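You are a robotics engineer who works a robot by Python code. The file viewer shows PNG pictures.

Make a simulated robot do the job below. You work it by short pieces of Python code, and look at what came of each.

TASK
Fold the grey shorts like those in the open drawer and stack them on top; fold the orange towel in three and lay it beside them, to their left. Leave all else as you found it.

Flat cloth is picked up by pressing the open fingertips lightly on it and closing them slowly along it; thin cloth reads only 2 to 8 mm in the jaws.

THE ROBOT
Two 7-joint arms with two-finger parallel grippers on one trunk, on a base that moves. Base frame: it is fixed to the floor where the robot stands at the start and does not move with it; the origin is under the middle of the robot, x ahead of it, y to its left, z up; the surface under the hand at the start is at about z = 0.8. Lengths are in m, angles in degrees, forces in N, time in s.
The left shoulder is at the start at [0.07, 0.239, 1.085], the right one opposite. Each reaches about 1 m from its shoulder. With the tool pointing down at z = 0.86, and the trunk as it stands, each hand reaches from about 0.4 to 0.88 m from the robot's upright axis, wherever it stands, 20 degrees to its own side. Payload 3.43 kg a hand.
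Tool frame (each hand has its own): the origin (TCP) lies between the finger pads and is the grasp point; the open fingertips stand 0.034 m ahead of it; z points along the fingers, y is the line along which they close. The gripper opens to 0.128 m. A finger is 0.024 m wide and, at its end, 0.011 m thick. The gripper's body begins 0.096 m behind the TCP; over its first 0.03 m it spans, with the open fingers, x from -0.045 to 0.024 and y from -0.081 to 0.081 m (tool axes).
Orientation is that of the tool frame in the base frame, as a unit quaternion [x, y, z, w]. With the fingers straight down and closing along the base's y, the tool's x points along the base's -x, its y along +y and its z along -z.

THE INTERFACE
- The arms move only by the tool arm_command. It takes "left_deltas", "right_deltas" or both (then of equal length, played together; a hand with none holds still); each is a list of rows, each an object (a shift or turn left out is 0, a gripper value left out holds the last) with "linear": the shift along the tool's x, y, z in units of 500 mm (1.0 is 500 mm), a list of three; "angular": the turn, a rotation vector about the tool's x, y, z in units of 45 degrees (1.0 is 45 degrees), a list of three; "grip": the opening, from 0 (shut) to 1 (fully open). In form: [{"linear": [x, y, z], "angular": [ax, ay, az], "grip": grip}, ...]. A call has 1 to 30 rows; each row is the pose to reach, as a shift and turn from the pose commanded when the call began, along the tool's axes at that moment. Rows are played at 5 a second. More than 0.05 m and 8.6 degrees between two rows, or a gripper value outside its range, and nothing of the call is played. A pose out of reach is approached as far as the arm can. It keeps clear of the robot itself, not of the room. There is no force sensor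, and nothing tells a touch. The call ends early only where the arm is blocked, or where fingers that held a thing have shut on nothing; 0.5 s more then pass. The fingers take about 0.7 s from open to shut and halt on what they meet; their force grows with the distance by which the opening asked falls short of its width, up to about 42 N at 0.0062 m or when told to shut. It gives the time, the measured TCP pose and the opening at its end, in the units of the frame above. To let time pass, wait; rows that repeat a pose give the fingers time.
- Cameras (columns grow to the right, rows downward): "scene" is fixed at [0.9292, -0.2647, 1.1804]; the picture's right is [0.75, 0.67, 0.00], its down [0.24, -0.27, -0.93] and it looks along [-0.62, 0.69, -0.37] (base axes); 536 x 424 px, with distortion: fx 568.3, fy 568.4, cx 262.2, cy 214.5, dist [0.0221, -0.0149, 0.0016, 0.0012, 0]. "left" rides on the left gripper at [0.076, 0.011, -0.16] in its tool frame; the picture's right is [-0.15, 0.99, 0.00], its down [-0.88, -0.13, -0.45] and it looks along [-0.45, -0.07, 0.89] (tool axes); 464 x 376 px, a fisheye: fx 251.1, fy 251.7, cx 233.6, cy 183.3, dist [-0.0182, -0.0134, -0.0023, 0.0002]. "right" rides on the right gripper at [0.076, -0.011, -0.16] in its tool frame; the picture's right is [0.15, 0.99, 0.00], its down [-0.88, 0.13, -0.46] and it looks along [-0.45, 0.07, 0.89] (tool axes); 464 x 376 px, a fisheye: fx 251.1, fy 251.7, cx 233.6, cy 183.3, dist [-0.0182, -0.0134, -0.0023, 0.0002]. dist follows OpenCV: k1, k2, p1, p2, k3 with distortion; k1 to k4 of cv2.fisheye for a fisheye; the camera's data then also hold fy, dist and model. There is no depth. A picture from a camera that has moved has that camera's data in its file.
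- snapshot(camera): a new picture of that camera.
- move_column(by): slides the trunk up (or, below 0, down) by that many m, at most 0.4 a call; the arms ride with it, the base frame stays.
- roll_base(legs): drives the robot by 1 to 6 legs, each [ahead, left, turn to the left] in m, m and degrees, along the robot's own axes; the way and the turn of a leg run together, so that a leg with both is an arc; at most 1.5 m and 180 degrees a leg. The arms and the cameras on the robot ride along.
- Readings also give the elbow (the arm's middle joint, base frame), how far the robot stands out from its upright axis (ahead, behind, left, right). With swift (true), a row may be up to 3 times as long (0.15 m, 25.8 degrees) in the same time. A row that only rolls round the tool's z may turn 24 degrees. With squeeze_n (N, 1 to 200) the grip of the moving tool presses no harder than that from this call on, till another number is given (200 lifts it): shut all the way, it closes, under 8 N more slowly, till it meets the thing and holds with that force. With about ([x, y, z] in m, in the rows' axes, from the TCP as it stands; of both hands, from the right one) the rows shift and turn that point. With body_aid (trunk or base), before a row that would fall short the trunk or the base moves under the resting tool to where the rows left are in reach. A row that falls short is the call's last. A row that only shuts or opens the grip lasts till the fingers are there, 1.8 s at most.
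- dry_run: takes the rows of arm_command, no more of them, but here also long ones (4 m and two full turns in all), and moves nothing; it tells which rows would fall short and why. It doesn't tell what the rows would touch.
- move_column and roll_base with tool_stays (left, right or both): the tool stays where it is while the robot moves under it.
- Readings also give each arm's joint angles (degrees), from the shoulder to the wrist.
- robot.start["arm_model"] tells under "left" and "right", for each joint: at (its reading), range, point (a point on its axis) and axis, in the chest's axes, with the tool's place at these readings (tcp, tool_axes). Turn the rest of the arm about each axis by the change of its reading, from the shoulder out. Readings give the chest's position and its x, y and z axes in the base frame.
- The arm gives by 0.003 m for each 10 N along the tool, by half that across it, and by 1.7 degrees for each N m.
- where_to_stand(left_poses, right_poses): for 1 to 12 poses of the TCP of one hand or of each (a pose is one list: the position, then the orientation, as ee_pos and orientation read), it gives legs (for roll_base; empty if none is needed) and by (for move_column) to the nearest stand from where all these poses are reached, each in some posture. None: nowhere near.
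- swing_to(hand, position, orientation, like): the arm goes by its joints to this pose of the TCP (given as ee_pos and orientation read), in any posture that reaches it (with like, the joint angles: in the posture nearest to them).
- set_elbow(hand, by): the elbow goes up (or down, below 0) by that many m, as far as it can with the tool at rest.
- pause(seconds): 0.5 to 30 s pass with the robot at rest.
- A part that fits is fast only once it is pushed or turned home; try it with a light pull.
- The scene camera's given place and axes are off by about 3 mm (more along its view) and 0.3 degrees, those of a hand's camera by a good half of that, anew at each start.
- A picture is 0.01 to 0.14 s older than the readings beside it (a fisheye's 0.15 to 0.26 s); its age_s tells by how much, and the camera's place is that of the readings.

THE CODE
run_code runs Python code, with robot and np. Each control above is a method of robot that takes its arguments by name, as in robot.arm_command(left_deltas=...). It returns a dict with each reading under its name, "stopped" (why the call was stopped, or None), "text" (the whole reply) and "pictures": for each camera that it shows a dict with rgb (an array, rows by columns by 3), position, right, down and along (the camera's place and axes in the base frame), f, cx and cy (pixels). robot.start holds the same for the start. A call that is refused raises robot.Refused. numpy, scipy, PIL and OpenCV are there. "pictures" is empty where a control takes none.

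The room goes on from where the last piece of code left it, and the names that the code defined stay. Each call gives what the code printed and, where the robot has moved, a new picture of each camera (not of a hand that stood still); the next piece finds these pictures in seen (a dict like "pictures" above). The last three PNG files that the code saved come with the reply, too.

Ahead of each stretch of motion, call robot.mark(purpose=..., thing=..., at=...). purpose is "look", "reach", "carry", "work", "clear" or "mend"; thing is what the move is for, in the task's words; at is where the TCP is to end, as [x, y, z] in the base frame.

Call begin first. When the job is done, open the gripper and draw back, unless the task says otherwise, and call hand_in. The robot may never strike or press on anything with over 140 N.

Request:
begin()

```text
The code runs in /workdir/runs/start0.
time_s: 0.0
left_ee_pos: [0.4216, 0.4409, 1.0434]
left_orientation: [0.0, 1.0, -0.001, 0.0]
left_finger_gap: 0.128
left_joint angles: [149.4, 73.7, -125.7, 120.0, 113.7, -101.7, 43.7]
left_elbow: [0.161, 0.643, 1.201]
right_ee_pos: [0.5209, 0.0402, 1.0624]
right_orientation: [0.001, 1.0, -0.001, -0.001]
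right_finger_gap: 0.128
right_joint angles: [113.0, 11.4, -86.3, 95.1, -66.8, 95.8, -94.3]
right_elbow: [0.462, -0.292, 1.254]
trunk travel left (down, up): [-0.565, 0.375]
robot x, y, heading: [0.0015, 0.0025, -0.1]
stands out: [0.57, 0.3, 0.73, 0.35]
chest position: [0.0037, 0.002, 1.0846]
chest axes: [[1.0, 0.0, -0.0034], [0.0, 1.0, -0.0019], [0.0034, 0.0019, 1.0]]
at 0 s; pictures: scene, right, left
```

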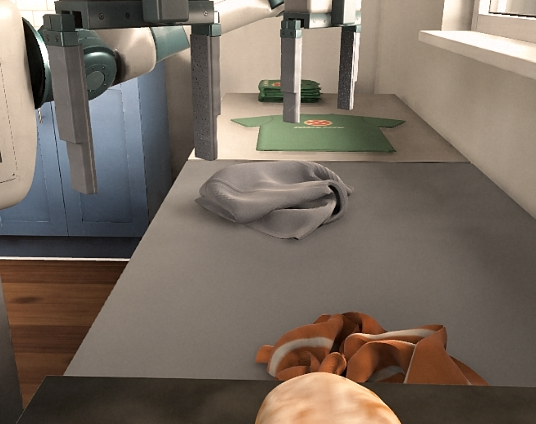

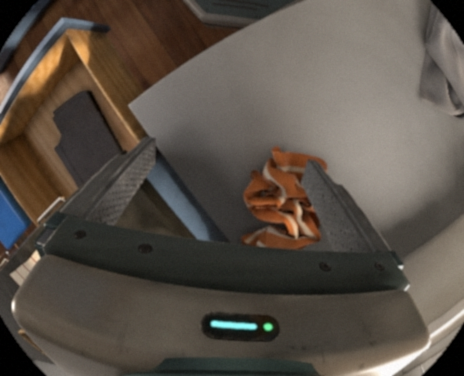

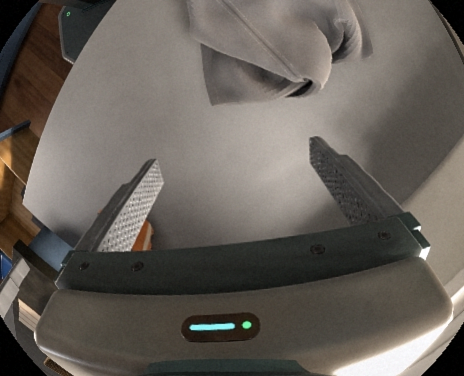

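```python
import cv2, numpy as np
from PIL import Image
print(robot.start.keys())
for k,v in robot.start['pictures'].items():
    print(k,{a:(b if a!='rgb' else b.shape) for a,b in v.items()})
print(robot.start['arm_model'])
print(robot.start['text'])
for k,v in robot.start['pictures'].items():
    Image.fromarray(v['rgb']).resize((v['rgb'].shape[1]*2,v['rgb'].shape[0]*2),Image.LANCZOS).save(f's_{k}.png')
```

```text
dict_keys(['stopped', 'text', 'time_s', 'left_ee_pos', 'left_orientation', 'left_finger_gap', 'left_joint angles', 'left_elbow', 'right_ee_pos', 'right_orientation', 'right_finger_gap', 'right_joint angles', 'right_elbow', 'trunk travel left (down, up)', 'robot x, y, heading', 'stands out', 'chest position', 'chest axes', 'pictures', 'arm_model'])
scene {'position': array([ 0.9292, -0.2647,  1.1804]), 'right': array([0.7458, 0.6661, 0.    ]), 'down': array([ 0.2436, -0.2727, -0.9307]), 'along': array([-0.62  ,  0.6942, -0.3657]), 'f': 568.3, 'cx': 262.2, 'cy': 214.5, 'fy': 568.4, 'dist': array([ 0.0221, -0.0149,  0.0016,  0.0012,  0.    ]), 'model': 'radial', 'age_s': 0.044, 'rgb': (424, 536, 3)}
right {'position': array([0.4462, 0.0298, 1.2225]), 'right': array([-1.464e-01,  9.893e-01,  2.000e-04]), 'down': array([0.8806, 0.1302, 0.4557]), 'along': array([ 0.4507,  0.0669, -0.8902]), 'f': 251.1, 'cx': 233.6, 'cy': 183.3, 'fy': 251.7, 'dist': array([-0.0182, -0.0134, -0.0023,  0.0002]), 'model': 'fisheye', 'age_s': 0.228, 'rgb': (376, 464, 3)}
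left {'position': array([0.3463, 0.4518, 1.2038]), 'right': array([1.450e-01, 9.894e-01, 9.000e-04]), 'down': array([ 0.8804, -0.1294,  0.4561]), 'along': array([ 0.4514, -0.0654, -0.8899]), 'f': 251.1, 'cx': 233.6, 'cy': 183.3, 'fy': 251.7, 'dist': array([-0.0182, -0.0134, -0.0023,  0.0002]), 'model': 'fisheye', 'age_s': 0.174, 'rgb': (376, 464, 3)}
{'left': {'at': [149.39, 73.7, -125.68, 119.97, 113.71, -101.65, 43.74], 'range': [[-66.0, 170.0], [-23.0, 147.0], [-147.0, 147.0], [2.0, 144.0], [-164.0, 164.0], [-115.0, 115.0], [-172.0, 172.0]], 'point': [[0.0663, 0.1613, 0.0009], [0.0663, 0.2374, 0.001], [0.0845, 0.3607, 0.0324], [0.1564, 0.641, 0.1177], [0.2512, 0.5914, 0.1528], [0.413, 0.4364, 0.1996], [0.4133, 0.4365, 0.1446]], 'axis': [[0.0, -1.0, -0.0019], [-0.8624, -0.0009, 0.5063], [-0.1421, -0.9594, -0.2438], [0.4171, 0.1653, -0.8937], [-0.7067, 0.6773, -0.2045], [-0.691, -0.7229, -0.0062], [-0.0061, -0.0027, 1.0]], 'slides': [False, False, False, False, False, False, False], 'tcp': [0.4144, 0.437, -0.0364], 'tool_axes': [[-1.0, -0.0006, -0.0061], [-0.0006, 1.0, 0.0027], [0.0061, 0.0027, -1.0]]}, 'right': {'at': [113.02, 11.41, -86.33, 95.14, -66.79, 95.78, -94.3], 'range': [[-66.0, 170.0], [-23.0, 147.0], [-147.0, 147.0], [2.0, 144.0], [-164.0, 164.0], [-115.0, 115.0], [-172.0, 172.0]], 'point': [[0.0663, -0.1653, 0.0003], [0.0663, -0.2415, 0.0001], [0.1821, -0.267, 0.0498], [0.4573, -0.2946, 0.1701], [0.4951, -0.1914, 0.1941], [0.5123, 0.0356, 0.2178], [0.5126, 0.0358, 0.1628]], 'axis': [[0.0, -1.0, -0.0019], [0.3943, 0.0017, -0.919], [0.9008, -0.1986, 0.3861], [-0.4051, -0.0644, 0.912], [0.075, 0.9918, 0.1033], [-0.9971, 0.0759, -0.0053], [0.0055, 0.0023, -1.0]], 'slides': [False, False, False, False, False, False, False], 'tcp': [0.5136, 0.0362, -0.0182], 'tool_axes':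 [[-1.0, 0.001, -0.0055], [0.001, 1.0, 0.0023], [0.0055, 0.0023, -1.0]]}}
time_s: 0.0
left_ee_pos: [0.4216, 0.4409, 1.0434]
left_orientation: [0.0, 1.0, -0.001, 0.0]
left_finger_gap: 0.128
left_joint angles: [149.4, 73.7, -125.7, 120.0, 113.7, -101.7, 43.7]
left_elbow: [0.161, 0.643, 1.201]
right_ee_pos: [0.5209, 0.0402, 1.0624]
right_orientation: [0.001, 1.0, -0.001, -0.001]
right_finger_gap: 0.128
right_joint angles: [113.0, 11.4, -86.3, 95.1, -66.8, 95.8, -94.3]
right_elbow: [0.462, -0.292, 1.254]
trunk travel left (down, up): [-0.565, 0.375]
robot x, y, heading: [0.0015, 0.0025, -0.1]
stands out: [0.57, 0.3, 0.73, 0.35]
chest position: [0.0037, 0.002, 1.0846]
chest axes: [[1.0, 0.0, -0.0034], [0.0, 1.0, -0.0019], [0.0034, 0.0019, 1.0]]
at 0 s; pictures: s_scene.png, s_right.png, s_left.png
```

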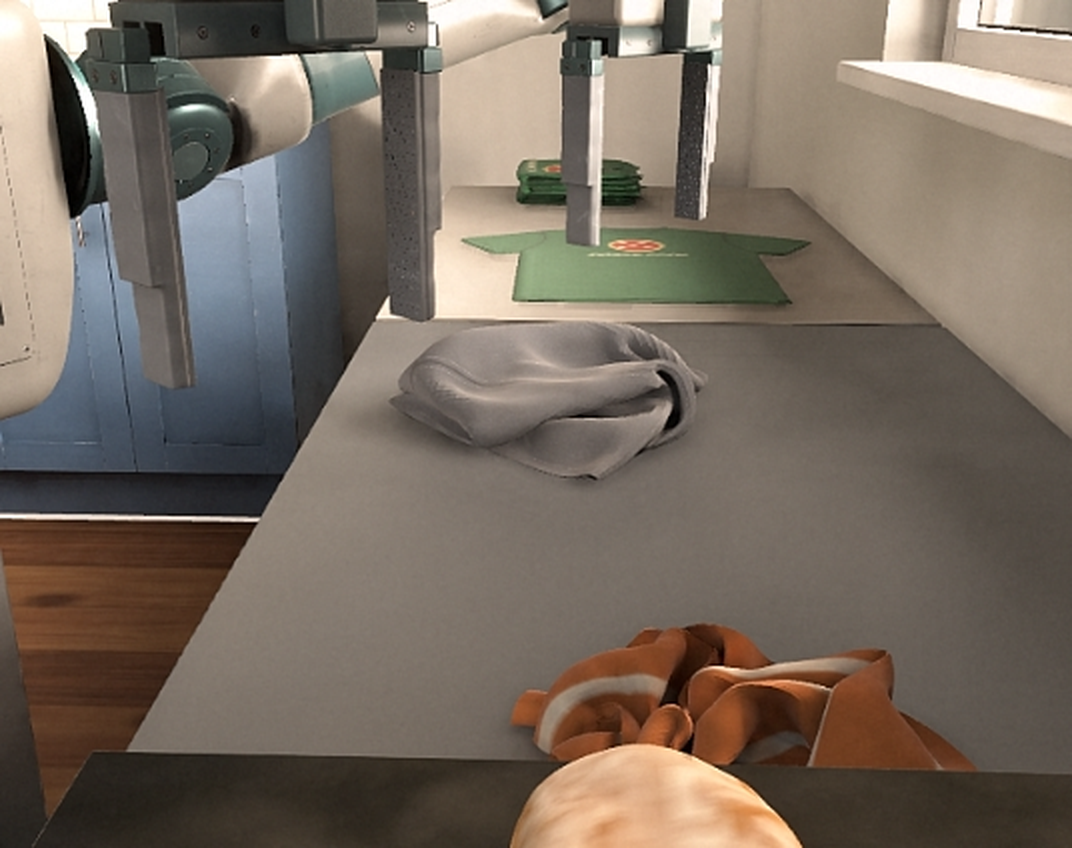

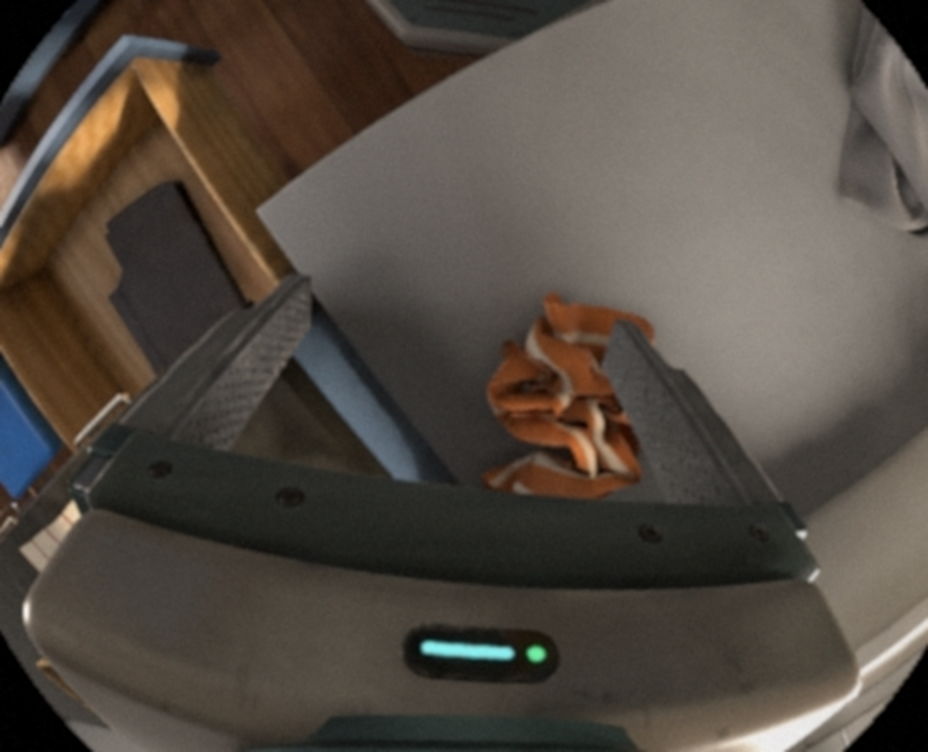

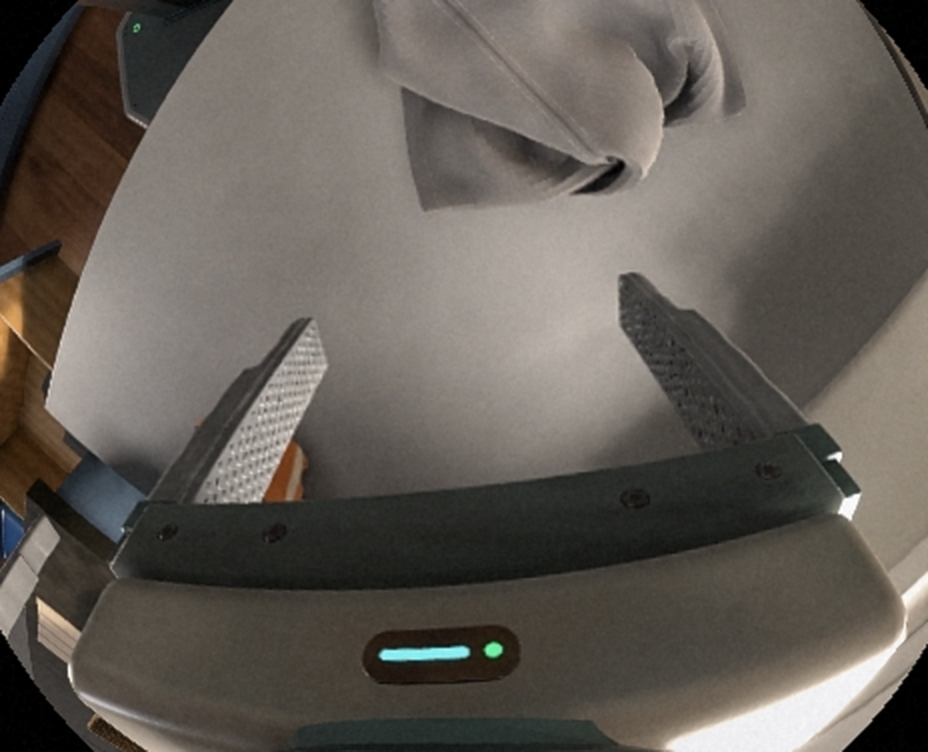

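```python
from scipy.spatial.transform import Rotation as Rot, Slerp
def Rcam(c): return np.array([c['right'],c['down'],c['along']],float)
def proj(c,P):
    P=np.asarray(P,float); sh=P.shape[:-1]
    X=(P.reshape(-1,3)-np.array(c['position']))@Rcam(c).T
    d=c['dist']
    if c['model']=='fisheye':
        r=np.hypot(X[:,0],X[:,1]); th=np.arctan2(r,X[:,2])
        td=th*(1+d[0]*th**2+d[1]*th**4+d[2]*th**6+d[3]*th**8)
        u=X[:,0]/np.maximum(r,1e-9)*td; v=X[:,1]/np.maximum(r,1e-9)*td
        bad=th>1.35
    else:
        z=np.maximum(X[:,2],1e-6); x=X[:,0]/z; y=X[:,1]/z; r2=x*x+y*y
        k=1+d[0]*r2+d[1]*r2**2+d[4]*r2**3
        u=x*k+2*d[2]*x*y+d[3]*(r2+2*x*x); v=y*k+d[2]*(r2+2*y*y)+2*d[3]*x*y
        bad=(X[:,2]<0.01)|(r2>1)
    U=np.stack([u*c['f']+c['cx'],v*c['fy']+c['cy']],-1); U[bad]=-1000
    return U.reshape(*sh,2)
def ray(c,u,v):
    K=np.array([[c['f'],0,c['cx']],[0,c['fy'],c['cy']],[0,0,1]])
    if c['model']=='fisheye':
        x=(u-c['cx'])/c['f']; y=(v-c['cy'])/c['fy']; td=np.hypot(x,y); th=td; d=c['dist']
        for i in range(30): th=td/(1+d[0]*th**2+d[1]*th**4+d[2]*th**6+d[3]*th**8)
        D=np.array([x/max(td,1e-9)*np.sin(th),y/max(td,1e-9)*np.sin(th),np.cos(th)])
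    else:
        p=cv2.undistortPoints(np.array([[[u,v]]],float),K,np.array(c['dist']))[0,0]; D=np.array([p[0],p[1],1])
    D=Rcam(c).T@D
    return D/np.linalg.norm(D)
def hit(c,u,v,z=0.8):
    D=ray(c,u,v); o=np.array(c['position']); return o+D*(z-o[2])/D[2]
def tri(*obs):
    A=np.zeros((3,3)); b=np.zeros(3)
    for c,u,v in obs:
        D=ray(c,u,v); M=np.eye(3)-np.outer(D,D); A+=M; b+=M@np.array(c['position'])
    P=np.linalg.solve(A,b)
    return P,[float(np.linalg.norm(np.cross(P-np.array(c['position']),ray(c,u,v)))) for c,u,v in obs]
S0=robot.start['pictures']
sc=S0['scene']
for n,(u,v) in dict(near_left=(63,376),far_left=(188,160),far_right=(471,162),right_edge=(535,218),left_mid=(130,260)).items():
    print(n,hit(sc,u,v).round(3))
print('table corner',hit(S0['right'],129,105),hit(S0['left'],23,204),tri((S0['right'],129,105),(S0['left'],23,204)))
print('shorts corner',tri((S0['right'],419.5,96.5),(S0['left'],211,105),(sc,298,239)))
def ortho(c,z=0.8,x0=-0.3,x1=1.1,y0=-0.6,y1=1.1,res=0.002,grid=0.1):
    xs=np.arange(x1,x0,-res); ys=np.arange(y1,y0,-res)
    X,Y=np.meshgrid(xs,ys,indexing='ij')
    U=proj(c,np.stack([X,Y,np.full_like(X,z)],-1)).astype(np.float32)
    im=cv2.remap(c['rgb'],U[...,0],U[...,1],cv2.INTER_CUBIC)
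    im=np.ascontiguousarray(im)
    for gx in np.arange(np.ceil(x0/grid)*grid,x1,grid):
        r=int(round((x1-gx)/res)); cv2.line(im,(0,r),(12,r),(255,255,0),1); cv2.putText(im,f'{gx:.2f}',(14,r+4),0,0.4,(255,255,0),1)
        for gy in np.arange(np.ceil(y0/grid)*grid,y1,grid):
            cc=int(round((y1-gy)/res)); cv2.drawMarker(im,(cc,r),(0,255,255),cv2.MARKER_CROSS,5,1)
    for gy in np.arange(np.ceil(y0/grid)*grid,y1,grid):
        cc=int(round((y1-gy)/res)); cv2.putText(im,f'{gy:.2f}',(cc-14,12),0,0.4,(255,255,0),1)
    return im
for k in S0: Image.fromarray(ortho(S0[k])).save(f'o_{k}.png')
```

```text
near_left [ 0.438 -0.032  0.8  ]
far_left [-0.09   0.607  0.8  ]
far_right [0.427 1.045 0.8  ]
right_edge [0.66  0.771 0.8  ]
left_mid [0.26  0.183 0.8  ]
table corner [ 0.53271884 -0.14568868  0.8       ] [ 0.53079259 -0.13882713  0.8       ] (array([ 0.53393644, -0.14844974,  0.79341353]), [0.00013276126484061316, 0.00013276126484063088])
shorts corner (array([0.40624075, 0.40750332, 0.80353248]), [0.00019742772587881302, 0.0009185365716070673, 0.0007427672088445063])
at 0 s; pictures: o_scene.png, o_right.png, o_left.png
```

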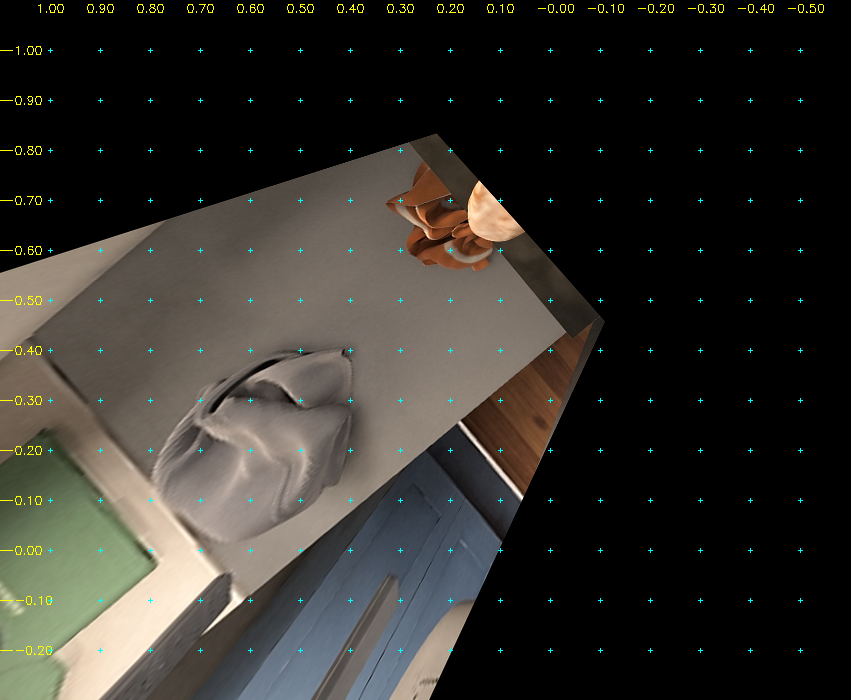

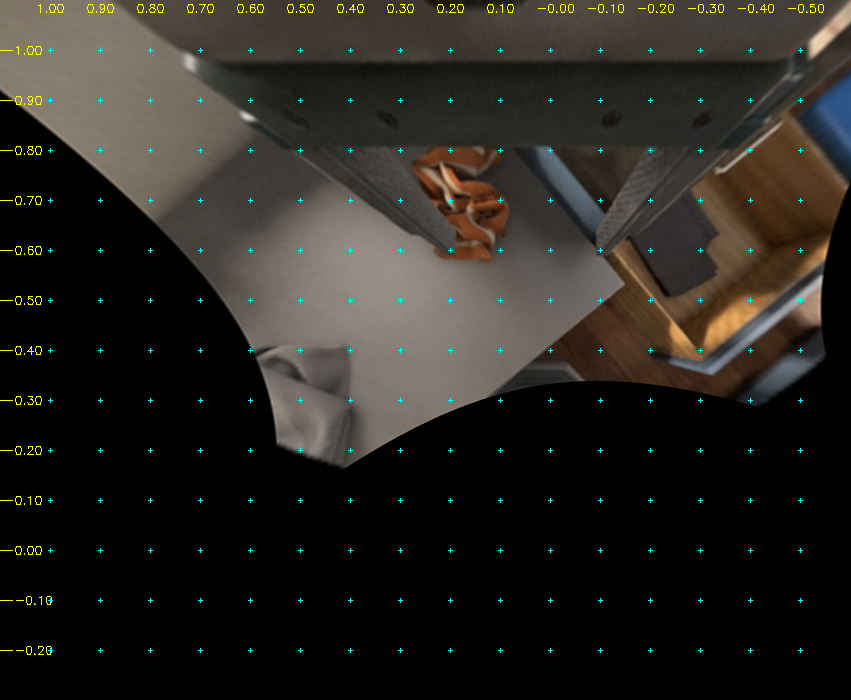

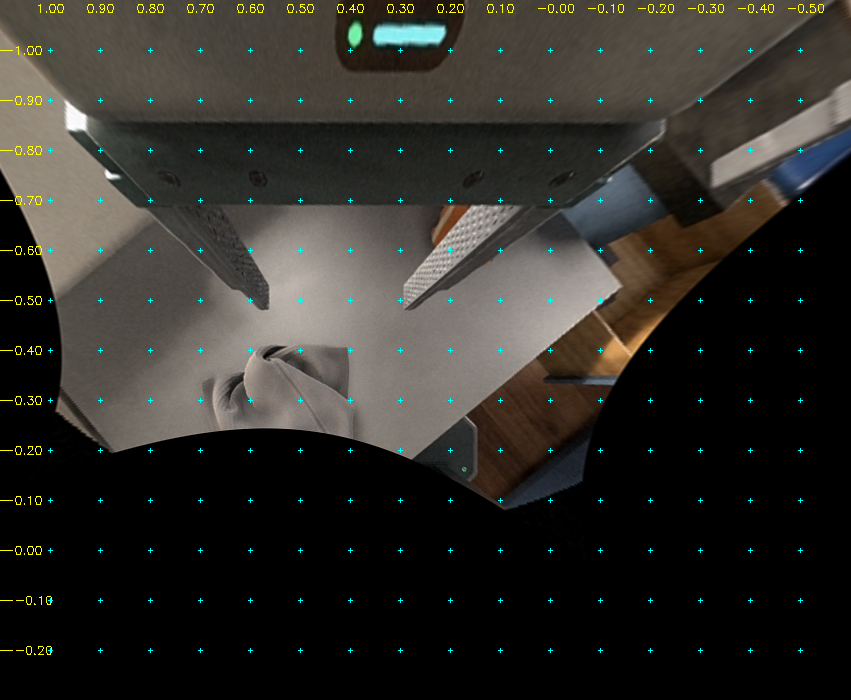

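```python
ang=np.radians(39.6)
RT=Rot.from_euler('z',ang).as_matrix()   # table->base
def T2B(p): return np.asarray(p,float)@RT.T
def B2T(p): return np.asarray(p,float)@RT
def orthoT(c,z=0.8,x0=0.0,x1=1.1,y0=-1.0,y1=0.7,res=0.002,grid=0.1,mark=True):
    xs=np.arange(x1,x0,-res); ys=np.arange(y1,y0,-res)
    X,Y=np.meshgrid(xs,ys,indexing='ij')
    U=proj(c,T2B(np.stack([X,Y,np.full_like(X,z)],-1))).astype(np.float32)
    im=np.ascontiguousarray(cv2.remap(c['rgb'],U[...,0],U[...,1],cv2.INTER_CUBIC))
    if not mark: return im
    for gx in np.arange(np.ceil(x0/grid)*grid,x1,grid):
        r=int(round((x1-gx)/res)); cv2.putText(im,f'{gx:.2f}',(2,r+4),0,0.4,(255,255,0),1)
        for gy in np.arange(np.ceil(y0/grid)*grid,y1,grid):
            cc=int(round((y1-gy)/res)); cv2.drawMarker(im,(cc,r),(0,255,255),cv2.MARKER_CROSS,5,1)
    for gy in np.arange(np.ceil(y0/grid)*grid,y1,grid):
        cc=int(round((y1-gy)/res)); cv2.putText(im,f'{gy:.2f}',(cc-14,12),0,0.4,(255,255,0),1)
    return im
def crop(c,x0,y0,x1,y1,s=4,gain=1.0,gamma=1.0):
    im=c['rgb'][y0:y1,x0:x1].astype(float)/255
    im=(np.clip(im*gain,0,1)**gamma*255).astype(np.uint8)
    im=cv2.resize(im,None,fx=s,fy=s,interpolation=cv2.INTER_CUBIC)
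    st=20 if (x1-x0)<260 else 50
    for x in range((x0//st+1)*st,x1,st):
        X=int((x-x0+.5)*s); cv2.line(im,(X,0),(X,6),(255,255,0),1); cv2.putText(im,str(x),(X-10,18),0,0.4,(255,255,0),1)
    for y in range((y0//st+1)*st,y1,st):
        Y=int((y-y0+.5)*s); cv2.line(im,(0,Y),(6,Y),(255,255,0),1); cv2.putText(im,str(y),(8,Y+4),0,0.4,(255,255,0),1)
    return im
def sv(im,n): Image.fromarray(im).save(n+'.png')
def avg(cam,n=6):
    ps=[robot.snapshot(camera=cam)['pictures'][cam] for i in range(n)]
    c=dict(ps[-1]); c['rgb']=np.mean([p['rgb'].astype(float) for p in ps],0).round().astype(np.uint8); return c
R0=avg('right'); L0=avg('left'); C0=avg('scene')
sv(crop(R0,0,0,200,270,4,1.5,0.7),'a')
sv(crop(L0,0,90,130,340,4,1.5,0.7),'b')
sv(orthoT(R0,0.8,x0=-0.1,y0=-1.2,y1=0.4),'c')
print(B2T(hit(sc,63,376)),B2T(hit(sc,188,160)),B2T(hit(sc,471,162)),B2T(hit(sc,535,218)),B2T([0.534,-0.148,0.8]))
print(B2T(sc['position']),B2T(R0['position']),B2T(L0['position']))
```

```text
[ 0.31709717 -0.30407508  0.8       ] [0.31734105 0.5251594  0.8       ] [0.99477699 0.53283546 0.8       ] [1.00001289 0.17360434 0.8       ] [ 0.31711532 -0.45442037  0.8       ]
[ 0.54723478 -0.79624923  1.1804    ] [ 0.36279824 -0.26145729  1.2225    ] [0.55481689 0.12737796 1.2038    ]
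at 0 s; pictures: a.png, b.png, c.png
```

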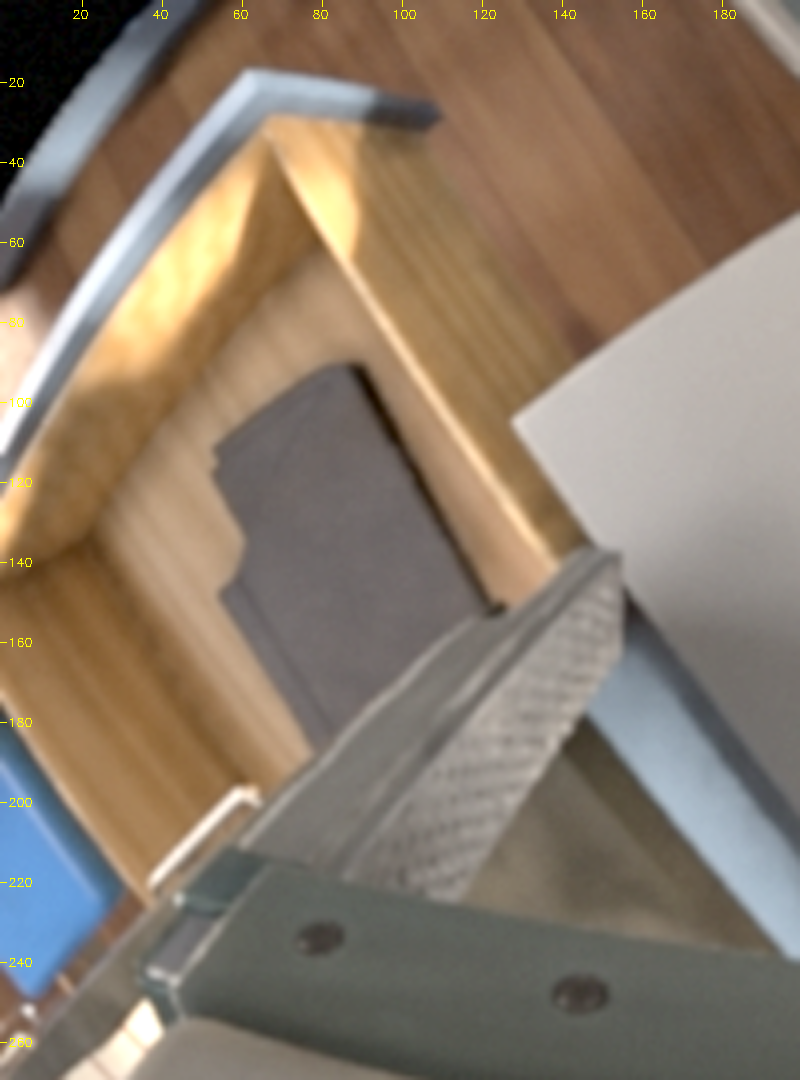

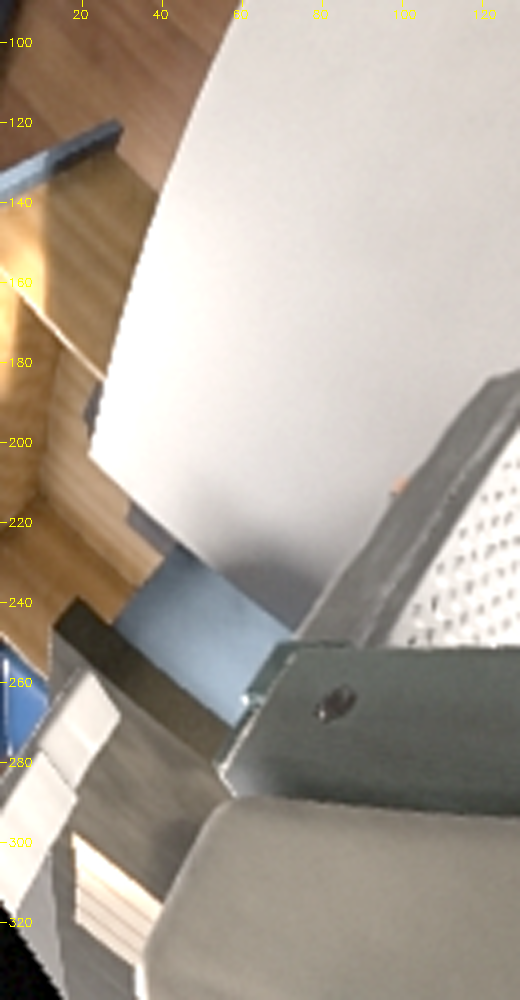

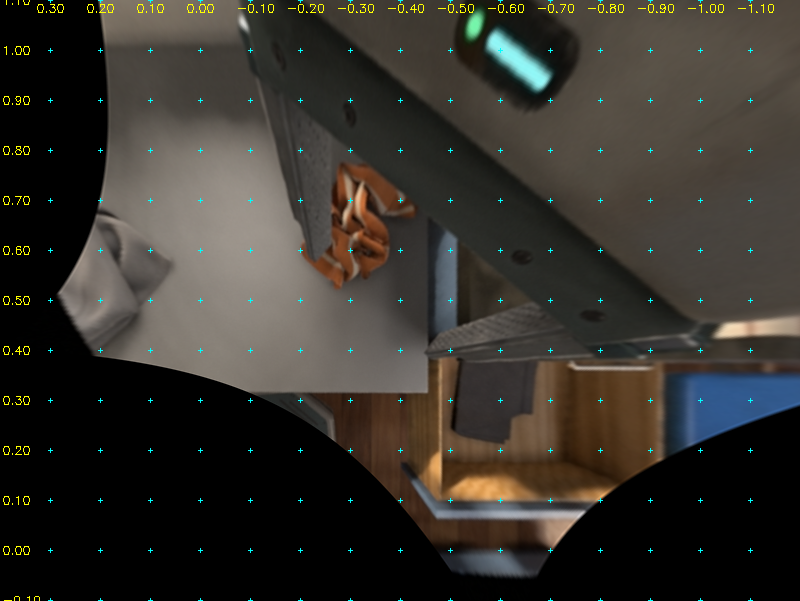

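```python
def triT(*o):
    P,e=tri(*o); return B2T(P).round(3),np.round(e,4)
def hitT(c,u,v,z=0.8): return B2T(hit(c,u,v,z)).round(3)
print('front panel bottom-left',triT((R0,109,27),(L0,29,120)))
print('side bottom front',triT((R0,104,33),(L0,29,127)))
print('counter corner top',triT((L0,13,247),(sc,45,376)))
# side wall top edge: find z where both give same v
for z in [0.6,0.65,0.7,0.72,0.75,0.8]:
    print(z,hitT(R0,67,32,z),hitT(R0,138,140,z),hitT(L0,1,157,z),hitT(L0,26,184,z))
print('floor far corner',triT((R0,23,134),(L0,10,213)))
for z in [0.45,0.5,0.55,0.6]:
    print(z,[hitT(R0,*p,z).tolist() for p in [(23,134),(88,91),(53,113),(54,148),(126,152),(78,186)]])
```

```text
front panel bottom-left (array([-0.009, -0.53 ,  0.409]), array([0.0022, 0.0022]))
side bottom front (array([-0.001, -0.559,  0.407]), array([0.002, 0.002]))
counter corner top (array([ 0.377, -0.458,  0.918]), array([0.0008, 0.0008]))
0.6 [-0.015 -0.58   0.6  ] [ 0.388 -0.58   0.6  ] [ 0.026 -0.614  0.6  ] [ 0.197 -0.616  0.6  ]
0.65 [ 0.015 -0.555  0.65 ] [ 0.386 -0.555  0.65 ] [ 0.069 -0.553  0.65 ] [ 0.227 -0.554  0.65 ]
0.7 [ 0.046 -0.529  0.7  ] [ 0.384 -0.529  0.7  ] [ 0.113 -0.492  0.7  ] [ 0.256 -0.493  0.7  ]
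0.72 [ 0.058 -0.519  0.72 ] [ 0.383 -0.519  0.72 ] [ 0.131 -0.467  0.72 ] [ 0.268 -0.468  0.72 ]
0.75 [ 0.076 -0.503  0.75 ] [ 0.382 -0.503  0.75 ] [ 0.157 -0.43   0.75 ] [ 0.286 -0.431  0.75 ]
0.8 [ 0.106 -0.478  0.8  ] [ 0.38  -0.478  0.8  ] [ 0.201 -0.369  0.8  ] [ 0.316 -0.37   0.8  ]
floor far corner (array([ 0.03 , -1.119,  0.444]), array([0.0019, 0.0019]))
0.45 [[0.034, -1.113, 0.45], [0.141, -0.709, 0.45], [0.094, -0.895, 0.45], [0.198, -0.994, 0.45], [0.402, -0.723, 0.45], [0.385, -1.012, 0.45]]
0.5 [[0.055, -1.058, 0.5], [0.156, -0.68, 0.5], [0.111, -0.854, 0.5], [0.209, -0.947, 0.5], [0.4, -0.694, 0.5], [0.384, -0.963, 0.5]]
0.55 [[0.077, -1.003, 0.55], [0.17, -0.651, 0.55], [0.129, -0.813, 0.55], [0.219, -0.899, 0.55], [0.397, -0.664, 0.55], [0.382, -0.915, 0.55]]
0.6 [[0.098, -0.948, 0.6], [0.184, -0.622, 0.6], [0.146, -0.772, 0.6], [0.23, -0.852, 0.6], [0.395, -0.634, 0.6], [0.381, -0.866, 0.6]]
at 0 s; pictures: none, as the robot has not moved
```

```python
def enh(im,gain=1.5,gamma=0.8): return (np.clip(im.astype(float)/255*gain,0,1)**gamma*255).astype(np.uint8)
R0=avg('right',16)
c=dict(R0); c['rgb']=enh(R0['rgb'],2.8,1.0)
sv(orthoT(c,0.46,x0=-0.1,x1=0.55,y0=-1.25,y1=-0.45,res=0.001),'a')
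sv(crop(C0,180,145,370,250,5,1.3,1.0),'b')
sv(crop(avg('left',10),170,0,400,120,4,1.3,1.0),'c')
```

```text
at 0 s; pictures: a.png, b.png, c.png
```

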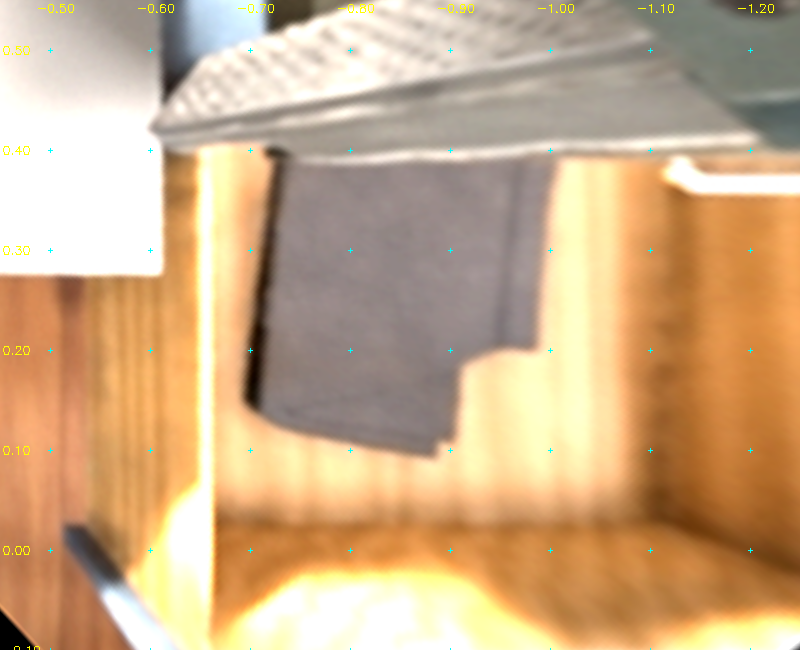

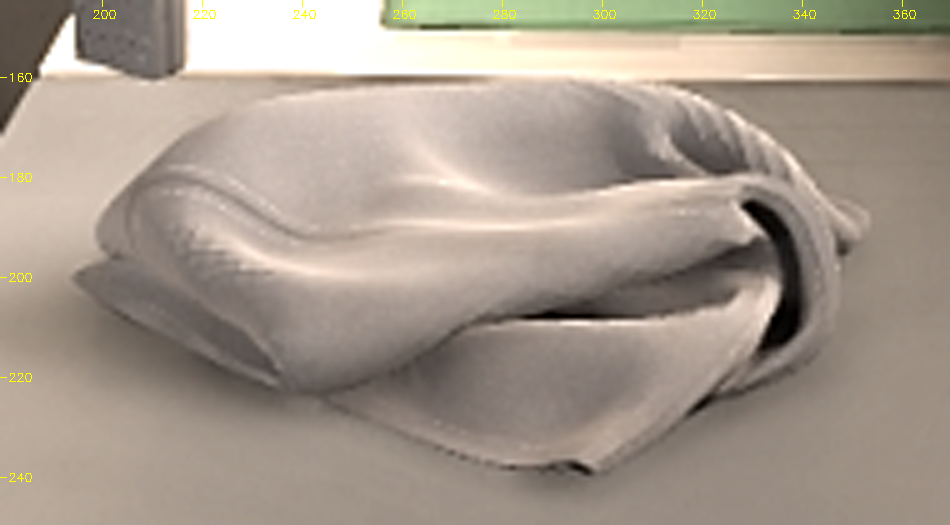

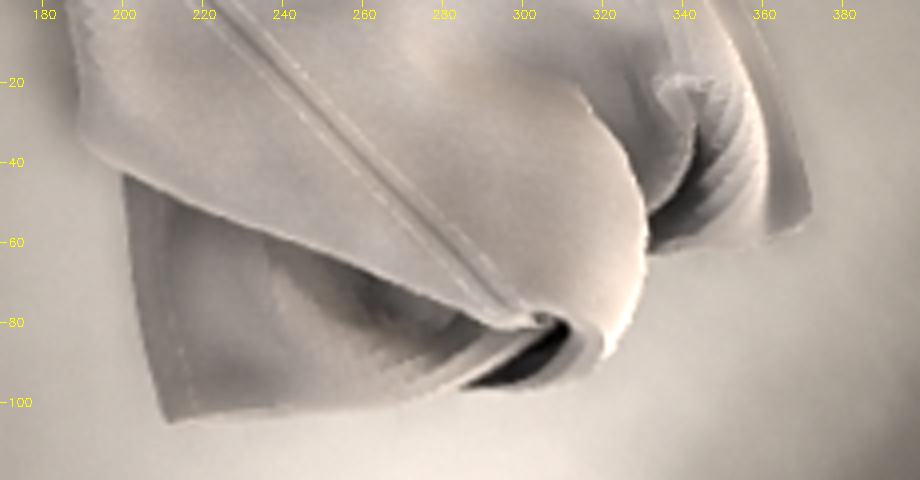

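```python
RDOWN=Rot.from_quat([0,1,0,0]); ROT_T=Rot.from_matrix(RT)
def ori(yaw=0,pitch=0,roll=0):
    # table frame. pitch>0: fingers lean toward the hand's 'ahead'; roll>0: fingers lean toward hand's left
    return Rot.from_euler('z',yaw,degrees=True)*Rot.from_euler('y',-pitch,degrees=True)*Rot.from_euler('x',roll,degrees=True)*RDOWN
CMD={}; LAST={}
def meas(r,h): return B2T(r[h+'_ee_pos']), ROT_T.inv()*Rot.from_quat(r[h+'_orientation'])
def sync(r,hands=('left','right')):
    LAST.update(r)
    for h in hands:
        p,R=meas(r,h); g=CMD[h][2] if h in CMD else 1.0
        CMD[h]=(p,R,g)
sync(robot.start)
def ypr(R):
    e=(R*RDOWN.inv()).as_euler('ZYX',degrees=True); return np.array([e[0],-e[1],e[2]]).round(1)
def show(r):
    s=f"t={r.get('time_s')} stopped={r.get('stopped')}"
    for h in ('left','right'):
        if h+'_ee_pos' in r:
            p,R=meas(r,h); s+=f"\n {h}: p={p.round(4)} ypr={ypr(R)} gap={r[h+'_finger_gap']} elbow={B2T(r[h+'_elbow']).round(2)} q={np.round(r[h+'_joint angles']).astype(int).tolist()}"
    b=r.get('robot x, y, heading')
    if b is not None: s+=f"\n base uv={B2T([b[0],b[1],0])[:2].round(3)} head={b[2]-39.6:.1f} chest z={r['chest position'][2]}"
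    print(s)
def dense(start,wps,blend=0.0):
    # wps: list of (p,R,g), None keeps the last value
    K=[start]
    for w in wps:
        w=list(w)+[None]*(3-len(w))
        K.append((np.array(w[0],float) if w[0] is not None else K[-1][0], w[1] if w[1] is not None else K[-1][1], w[2] if w[2] is not None else K[-1][2]))
    return K
def interp(a,b,t):
    return (a[0]+(b[0]-a[0])*t, a[1]*Rot.from_rotvec((a[1].inv()*b[1]).as_rotvec()*t), a[2]+(b[2]-a[2])*t)
def plan(left=None,right=None,step=0.045,astep=8.0,gstep=0.35,smooth=0):
    # both hands go through their waypoints in step; step may be a list (one per segment)
    W={h:dense(CMD[h],w) for h,w in (('left',left),('right',right)) if w is not None}
    n=max(len(k) for k in W.values())
    for h in W:
        while len(W[h])<n: W[h].append(W[h][-1])
    out={h:[] for h in W}
    for i in range(n-1):
        st=step[i] if isinstance(step,(list,tuple)) else step
        gs=gstep[i] if isinstance(gstep,(list,tuple)) else gstep
        m=1
        for h in W:
            a,b=W[h][i],W[h][i+1]
            m=max(m,int(np.ceil(np.linalg.norm(b[0]-a[0])/st-1e-6)),int(np.ceil(np.degrees((a[1].inv()*b[1]).magnitude())/astep-1e-6)),int(np.ceil(abs(b[2]-a[2])/gs-1e-6)))
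        for h in W:
            out[h]+=[interp(W[h][i],W[h][i+1],(j+1)/m) for j in range(m)]
    for h in out:
        for s in range(smooth):
            P=np.array([CMD[h][0]]+[o[0] for o in out[h]]); Q=P.copy(); Q[1:-1]=0.25*P[:-2]+0.5*P[1:-1]+0.25*P[2:]
            out[h]=[(Q[j+1],o[1],o[2]) for j,o in enumerate(out[h])]
    return out
def rows(h,poses):
    p0,R0_,g0=CMD[h]
    return [dict(linear=(R0_.inv().apply(p-p0)/0.5).tolist(),angular=(np.degrees((R0_.inv()*R).as_rotvec())/45).tolist(),grip=float(np.clip(g,0,1))) for p,R,g in poses]
def dry(pl):
    n=len(next(iter(pl.values()))); idx=np.unique(np.linspace(0,n-1,min(n,30)).round().astype(int))
    r=robot.dry_run(**{h+'_deltas':rows(h,[pl[h][i] for i in idx]) for h in pl}); print(n,'rows:',r['text']); return r
def play(pl,quiet=False,**kw):
    n=len(next(iter(pl.values())))
    for i in range(0,n,30):
        ch={h:pl[h][i:i+30] for h in pl}
        r=robot.arm_command(**{h+'_deltas':rows(h,ch[h]) for h in ch},**kw)
        LAST.update(r)
        for h in ch: CMD[h]=ch[h][-1]
        err=max(np.linalg.norm(meas(r,h)[0]-CMD[h][0]) for h in ch)
        if r['stopped'] or err>0.012:
            print('!! stopped/short',round(err,4),r['text']); sync(r,list(ch)); break
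    if not quiet: show(r)
    return r
def go(left=None,right=None,step=0.045,astep=8.0,gstep=0.35,smooth=0,quiet=False,**kw): return play(plan(left,right,step,astep,gstep,smooth),quiet,**kw)
def mark(purpose,thing,at): robot.mark(purpose=purpose,thing=thing,at=[round(float(x),3) for x in T2B(at)])
show(robot.start)
pl=plan(right=[([0.27,-0.55,1.04],ori(-25)),([0.23,-0.76,0.93],ori(-10)),([0.23,-0.84,0.80],ori(0))],smooth=2)
dry(pl)
```

```text
t=0.0 stopped=None
 left: p=[0.6059 0.071  1.0434] ypr=[-39.6  -0.   -0.1] gap=0.128 elbow=[0.53 0.39 1.2 ] q=[149, 74, -126, 120, 114, -102, 44]
 right: p=[ 0.427  -0.3011  1.0624] ypr=[-39.7  -0.1  -0.1] gap=0.128 elbow=[ 0.17 -0.52  1.25] q=[113, 11, -86, 95, -67, 96, -94]
 base uv=[0.003 0.001] head=-39.7 chest z=1.0846
17 rows: right hand would fall short: row 12, 13, 14, 15, 16, 17 (row 12: joint 7 at its end (1 is at the shoulder); short by 0.004 m and 0.0 degrees; another posture of the arm reaches the last pose; with body_aid the robot looks for a place from which the rows are in reach)
at 0 s; pictures: scene
```

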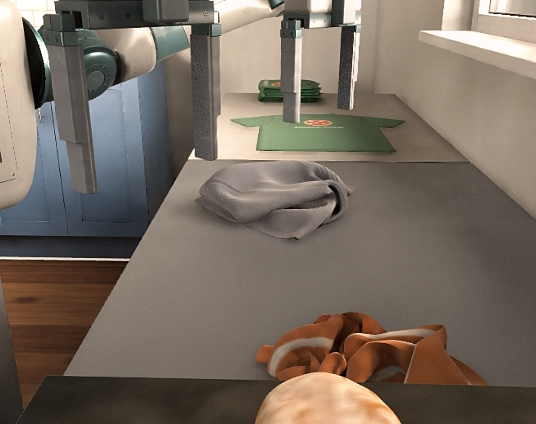

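```python
pl=plan(right=[([0.26,-0.52,1.04],ori(-60)),([0.21,-0.74,0.94],ori(-80)),([0.21,-0.83,0.81],ori(-88))],smooth=2)
r=dry(pl)
if 'short' not in r['text']:
    mark('look','folded shorts in the open drawer',[0.21,-0.83,0.81])
    r=play(pl)
    R1=avg('right',10)
    c=dict(R1); c['rgb']=enh(R1['rgb'],1.8,0.9)
    sv(crop(c,80,0,400,260,3),'a')
    sv(orthoT(c,0.46,x0=-0.1,x1=0.6,y0=-1.25,y1=-0.45,res=0.001),'b')
```

```text
17 rows: every row is in reach
t=4.5 stopped=None
 left: p=[0.6051 0.0701 1.0438] ypr=[-39.6  -0.1  -0.1] gap=0.128 elbow=[0.53 0.39 1.2 ] q=[149, 74, -126, 120, 114, -102, 44]
 right: p=[ 0.21   -0.8311  0.8094] ypr=[-88.1  -0.2  -0.1] gap=0.128 elbow=[-0.08 -0.66  1.08] q=[91, 52, -98, 67, -87, 84, -117]
 base uv=[0.003 0.001] head=-39.7 chest z=1.0848
at 4 s; pictures: scene, right, a.png, b.png
```

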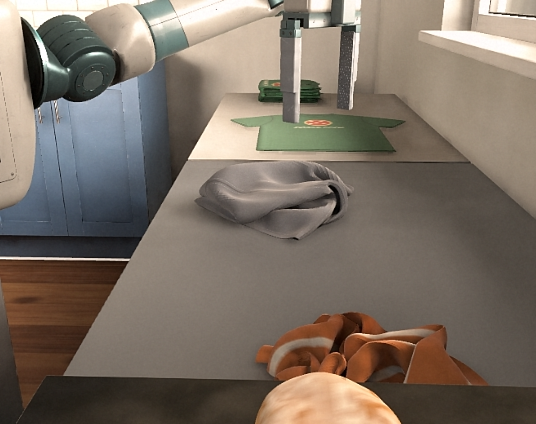

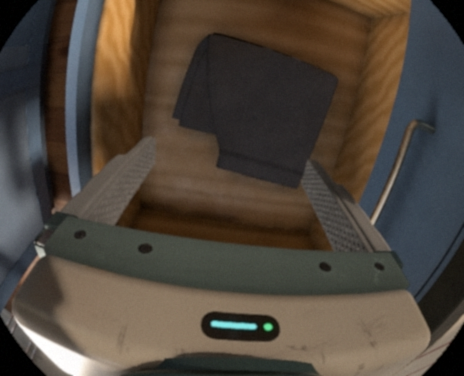

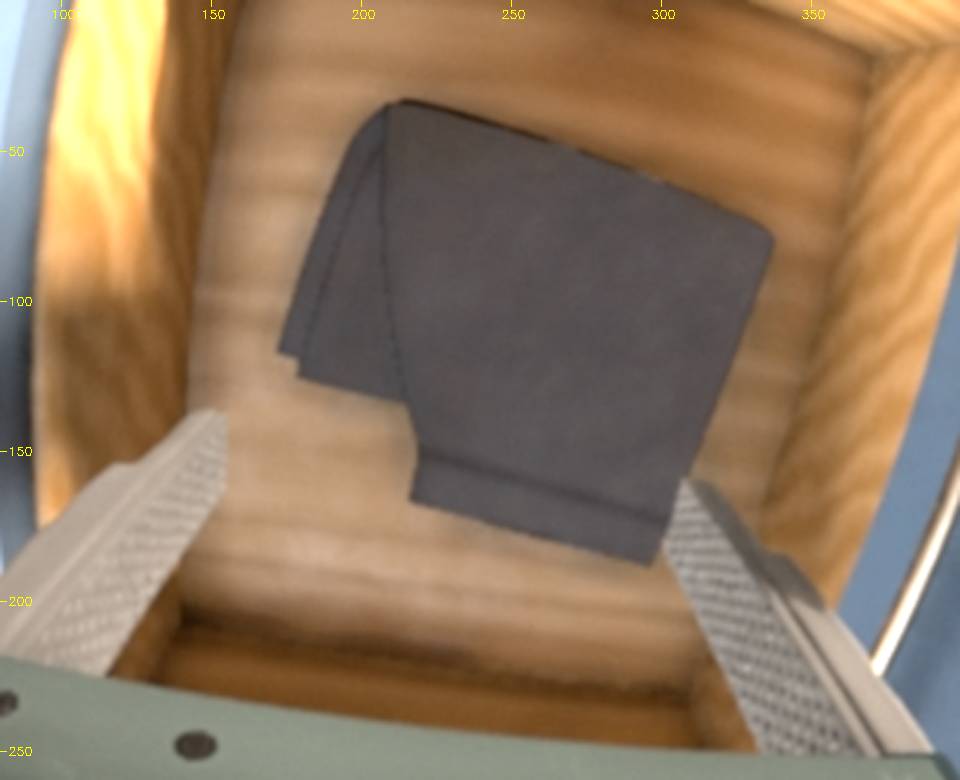

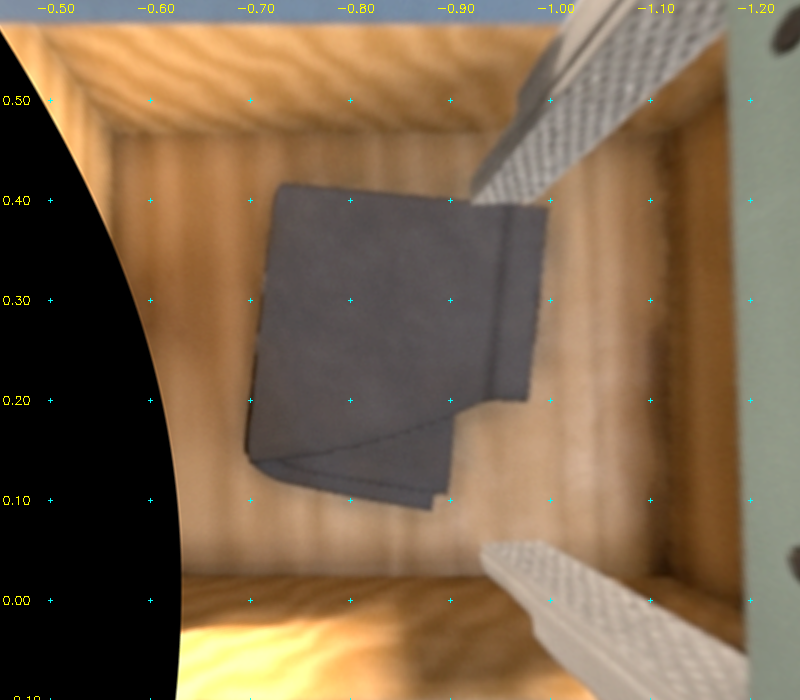

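```python
R1=avg('right',24)
g=R1['rgb'].astype(float)
c=dict(R1); c['rgb']=np.clip((g-25)*5,0,255).astype(np.uint8)
sv(crop(c,160,20,350,200,5),'a')
c=dict(R0); c['rgb']=np.clip((R0['rgb'].astype(float)-25)*4,0,255).astype(np.uint8)
sv(crop(c,40,80,140,200,7),'b')
print('waist outer',triT((R0,54,148),(R1,216.5,165.5)))
print('hem outer',triT((R0,52.7,112.5),(R1,172.5,117)))
print('fold outer',triT((R0,86,90.5),(R1,211,33.5)))
print('fold far',triT((R0,126,152),(R1,335,75)))
print('floor front right',triT((R0,23,134),(R1,139,201)))
for z in (0.43,0.44,0.45,0.46):
    print(z,[hitT(R1,*p,z)[:2].tolist() for p in [(216.5,165.5),(296.5,188),(337,78),(211,33.5),(172.5,117),(178.5,125),(214,133),(139,201),(368,20),(311,233)]])
```

```text
waist outer (array([ 0.202, -0.968,  0.477]), array([0.0021, 0.0021]))
hem outer (array([ 0.096, -0.879,  0.469]), array([0.0024, 0.0024]))
fold outer (array([ 0.143, -0.699,  0.477]), array([0.0014, 0.0014]))
fold far (array([ 0.405, -0.722,  0.457]), array([0.0039, 0.0039]))
floor front right (array([ 0.03 , -1.101,  0.461]), array([0.0081, 0.0081]))
0.43 [[0.2, -0.987], [0.404, -1.01], [0.427, -0.727], [0.14, -0.694], [0.085, -0.888], [0.101, -0.905], [0.182, -0.91], [0.011, -1.122], [0.476, -0.559], [0.492, -1.141]]
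0.44 [[0.2, -0.983], [0.4, -1.006], [0.423, -0.728], [0.141, -0.695], [0.087, -0.886], [0.103, -0.902], [0.183, -0.908], [0.015, -1.115], [0.47, -0.563], [0.486, -1.134]]
0.45 [[0.2, -0.978], [0.397, -1.001], [0.418, -0.728], [0.142, -0.696], [0.089, -0.883], [0.104, -0.899], [0.183, -0.905], [0.018, -1.108], [0.465, -0.566], [0.481, -1.127]]
0.46 [[0.2, -0.974], [0.393, -0.996], [0.414, -0.729], [0.143, -0.697], [0.091, -0.881], [0.106, -0.896], [0.183, -0.902], [0.021, -1.101], [0.46, -0.57], [0.475, -1.12]]
at 4 s; pictures: a.png, b.png
```

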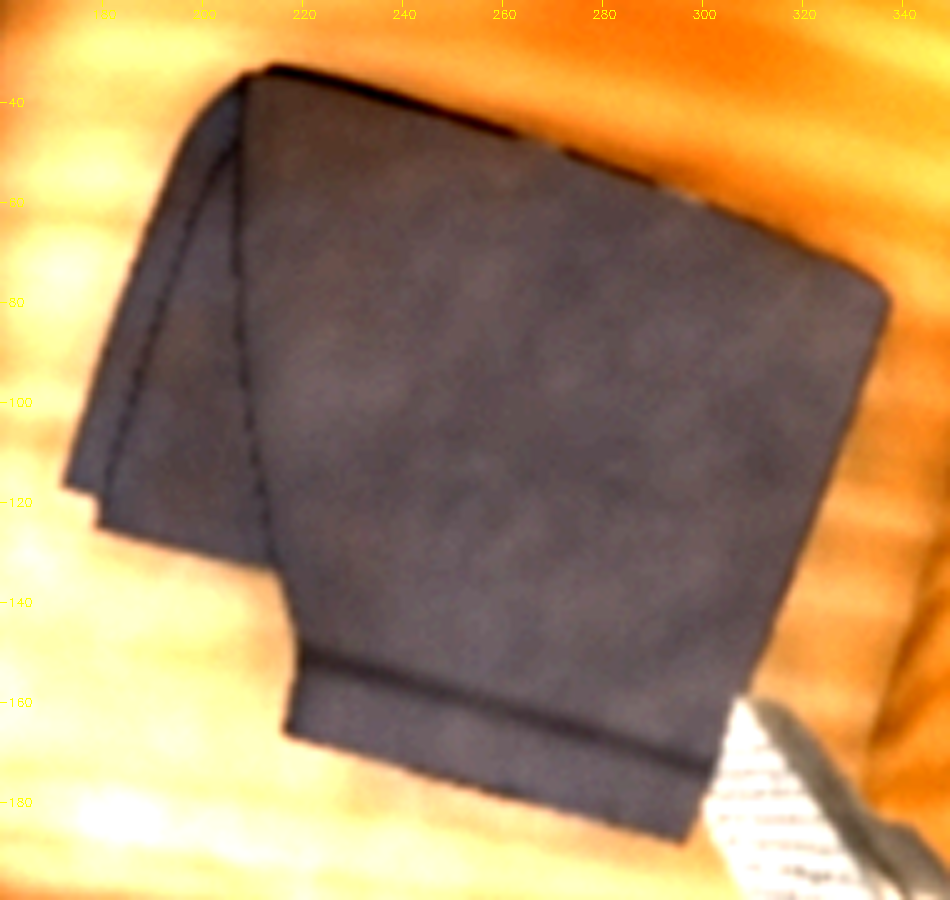

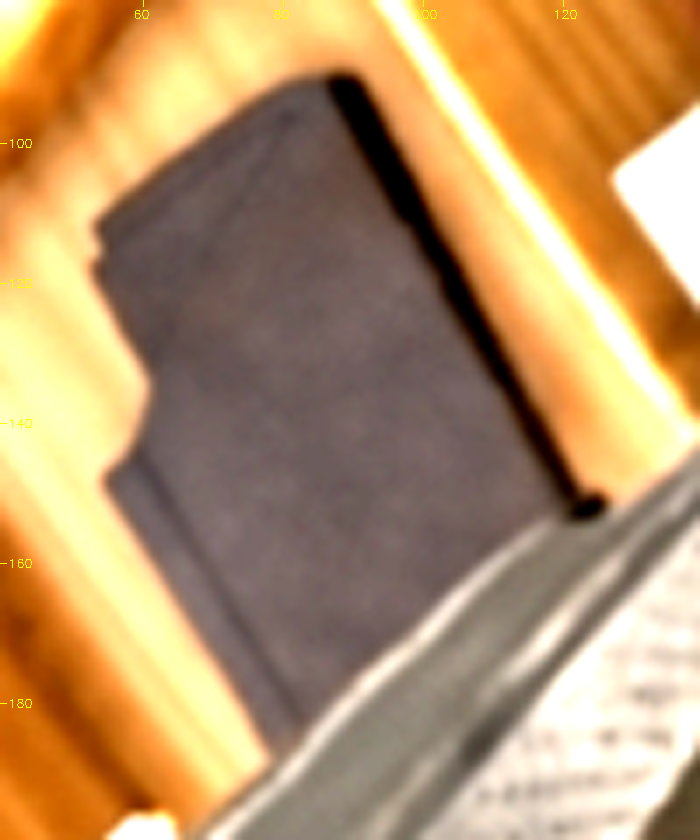

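```python
def virt(c,fwd,up=(0,0,1),f=300,w=700,h=700):
    fwd=T2B(np.array(fwd,float)); fwd/=np.linalg.norm(fwd); rt=np.cross(fwd,T2B(np.array(up,float))); rt/=np.linalg.norm(rt); dn=np.cross(fwd,rt)
    X,Y=np.meshgrid(np.arange(w)-w/2,np.arange(h)-h/2)
    P=np.array(c['position'])+fwd+X[...,None]/f*rt+Y[...,None]/f*dn
    U=proj(c,P).astype(np.float32)
    return cv2.remap(c['rgb'],U[...,0],U[...,1],cv2.INTER_CUBIC)
c=dict(R1); c['rgb']=enh(R1['rgb'],1.8,0.8)
sv(crop(c,0,0,464,376,2),'a')
sv(orthoT(c,0.0,x0=-1.2,x1=0.8,y0=-2.0,y1=0,res=0.0025,grid=0.2),'b')
c=dict(R0); c['rgb']=enh(R0['rgb'],1.8,0.8)
sv(orthoT(c,0.0,x0=-1.0,x1=1.0,y0=-1.8,y1=0.6,res=0.0025,grid=0.2),'c')
```

```text
at 4 s; pictures: a.png, b.png, c.png
```

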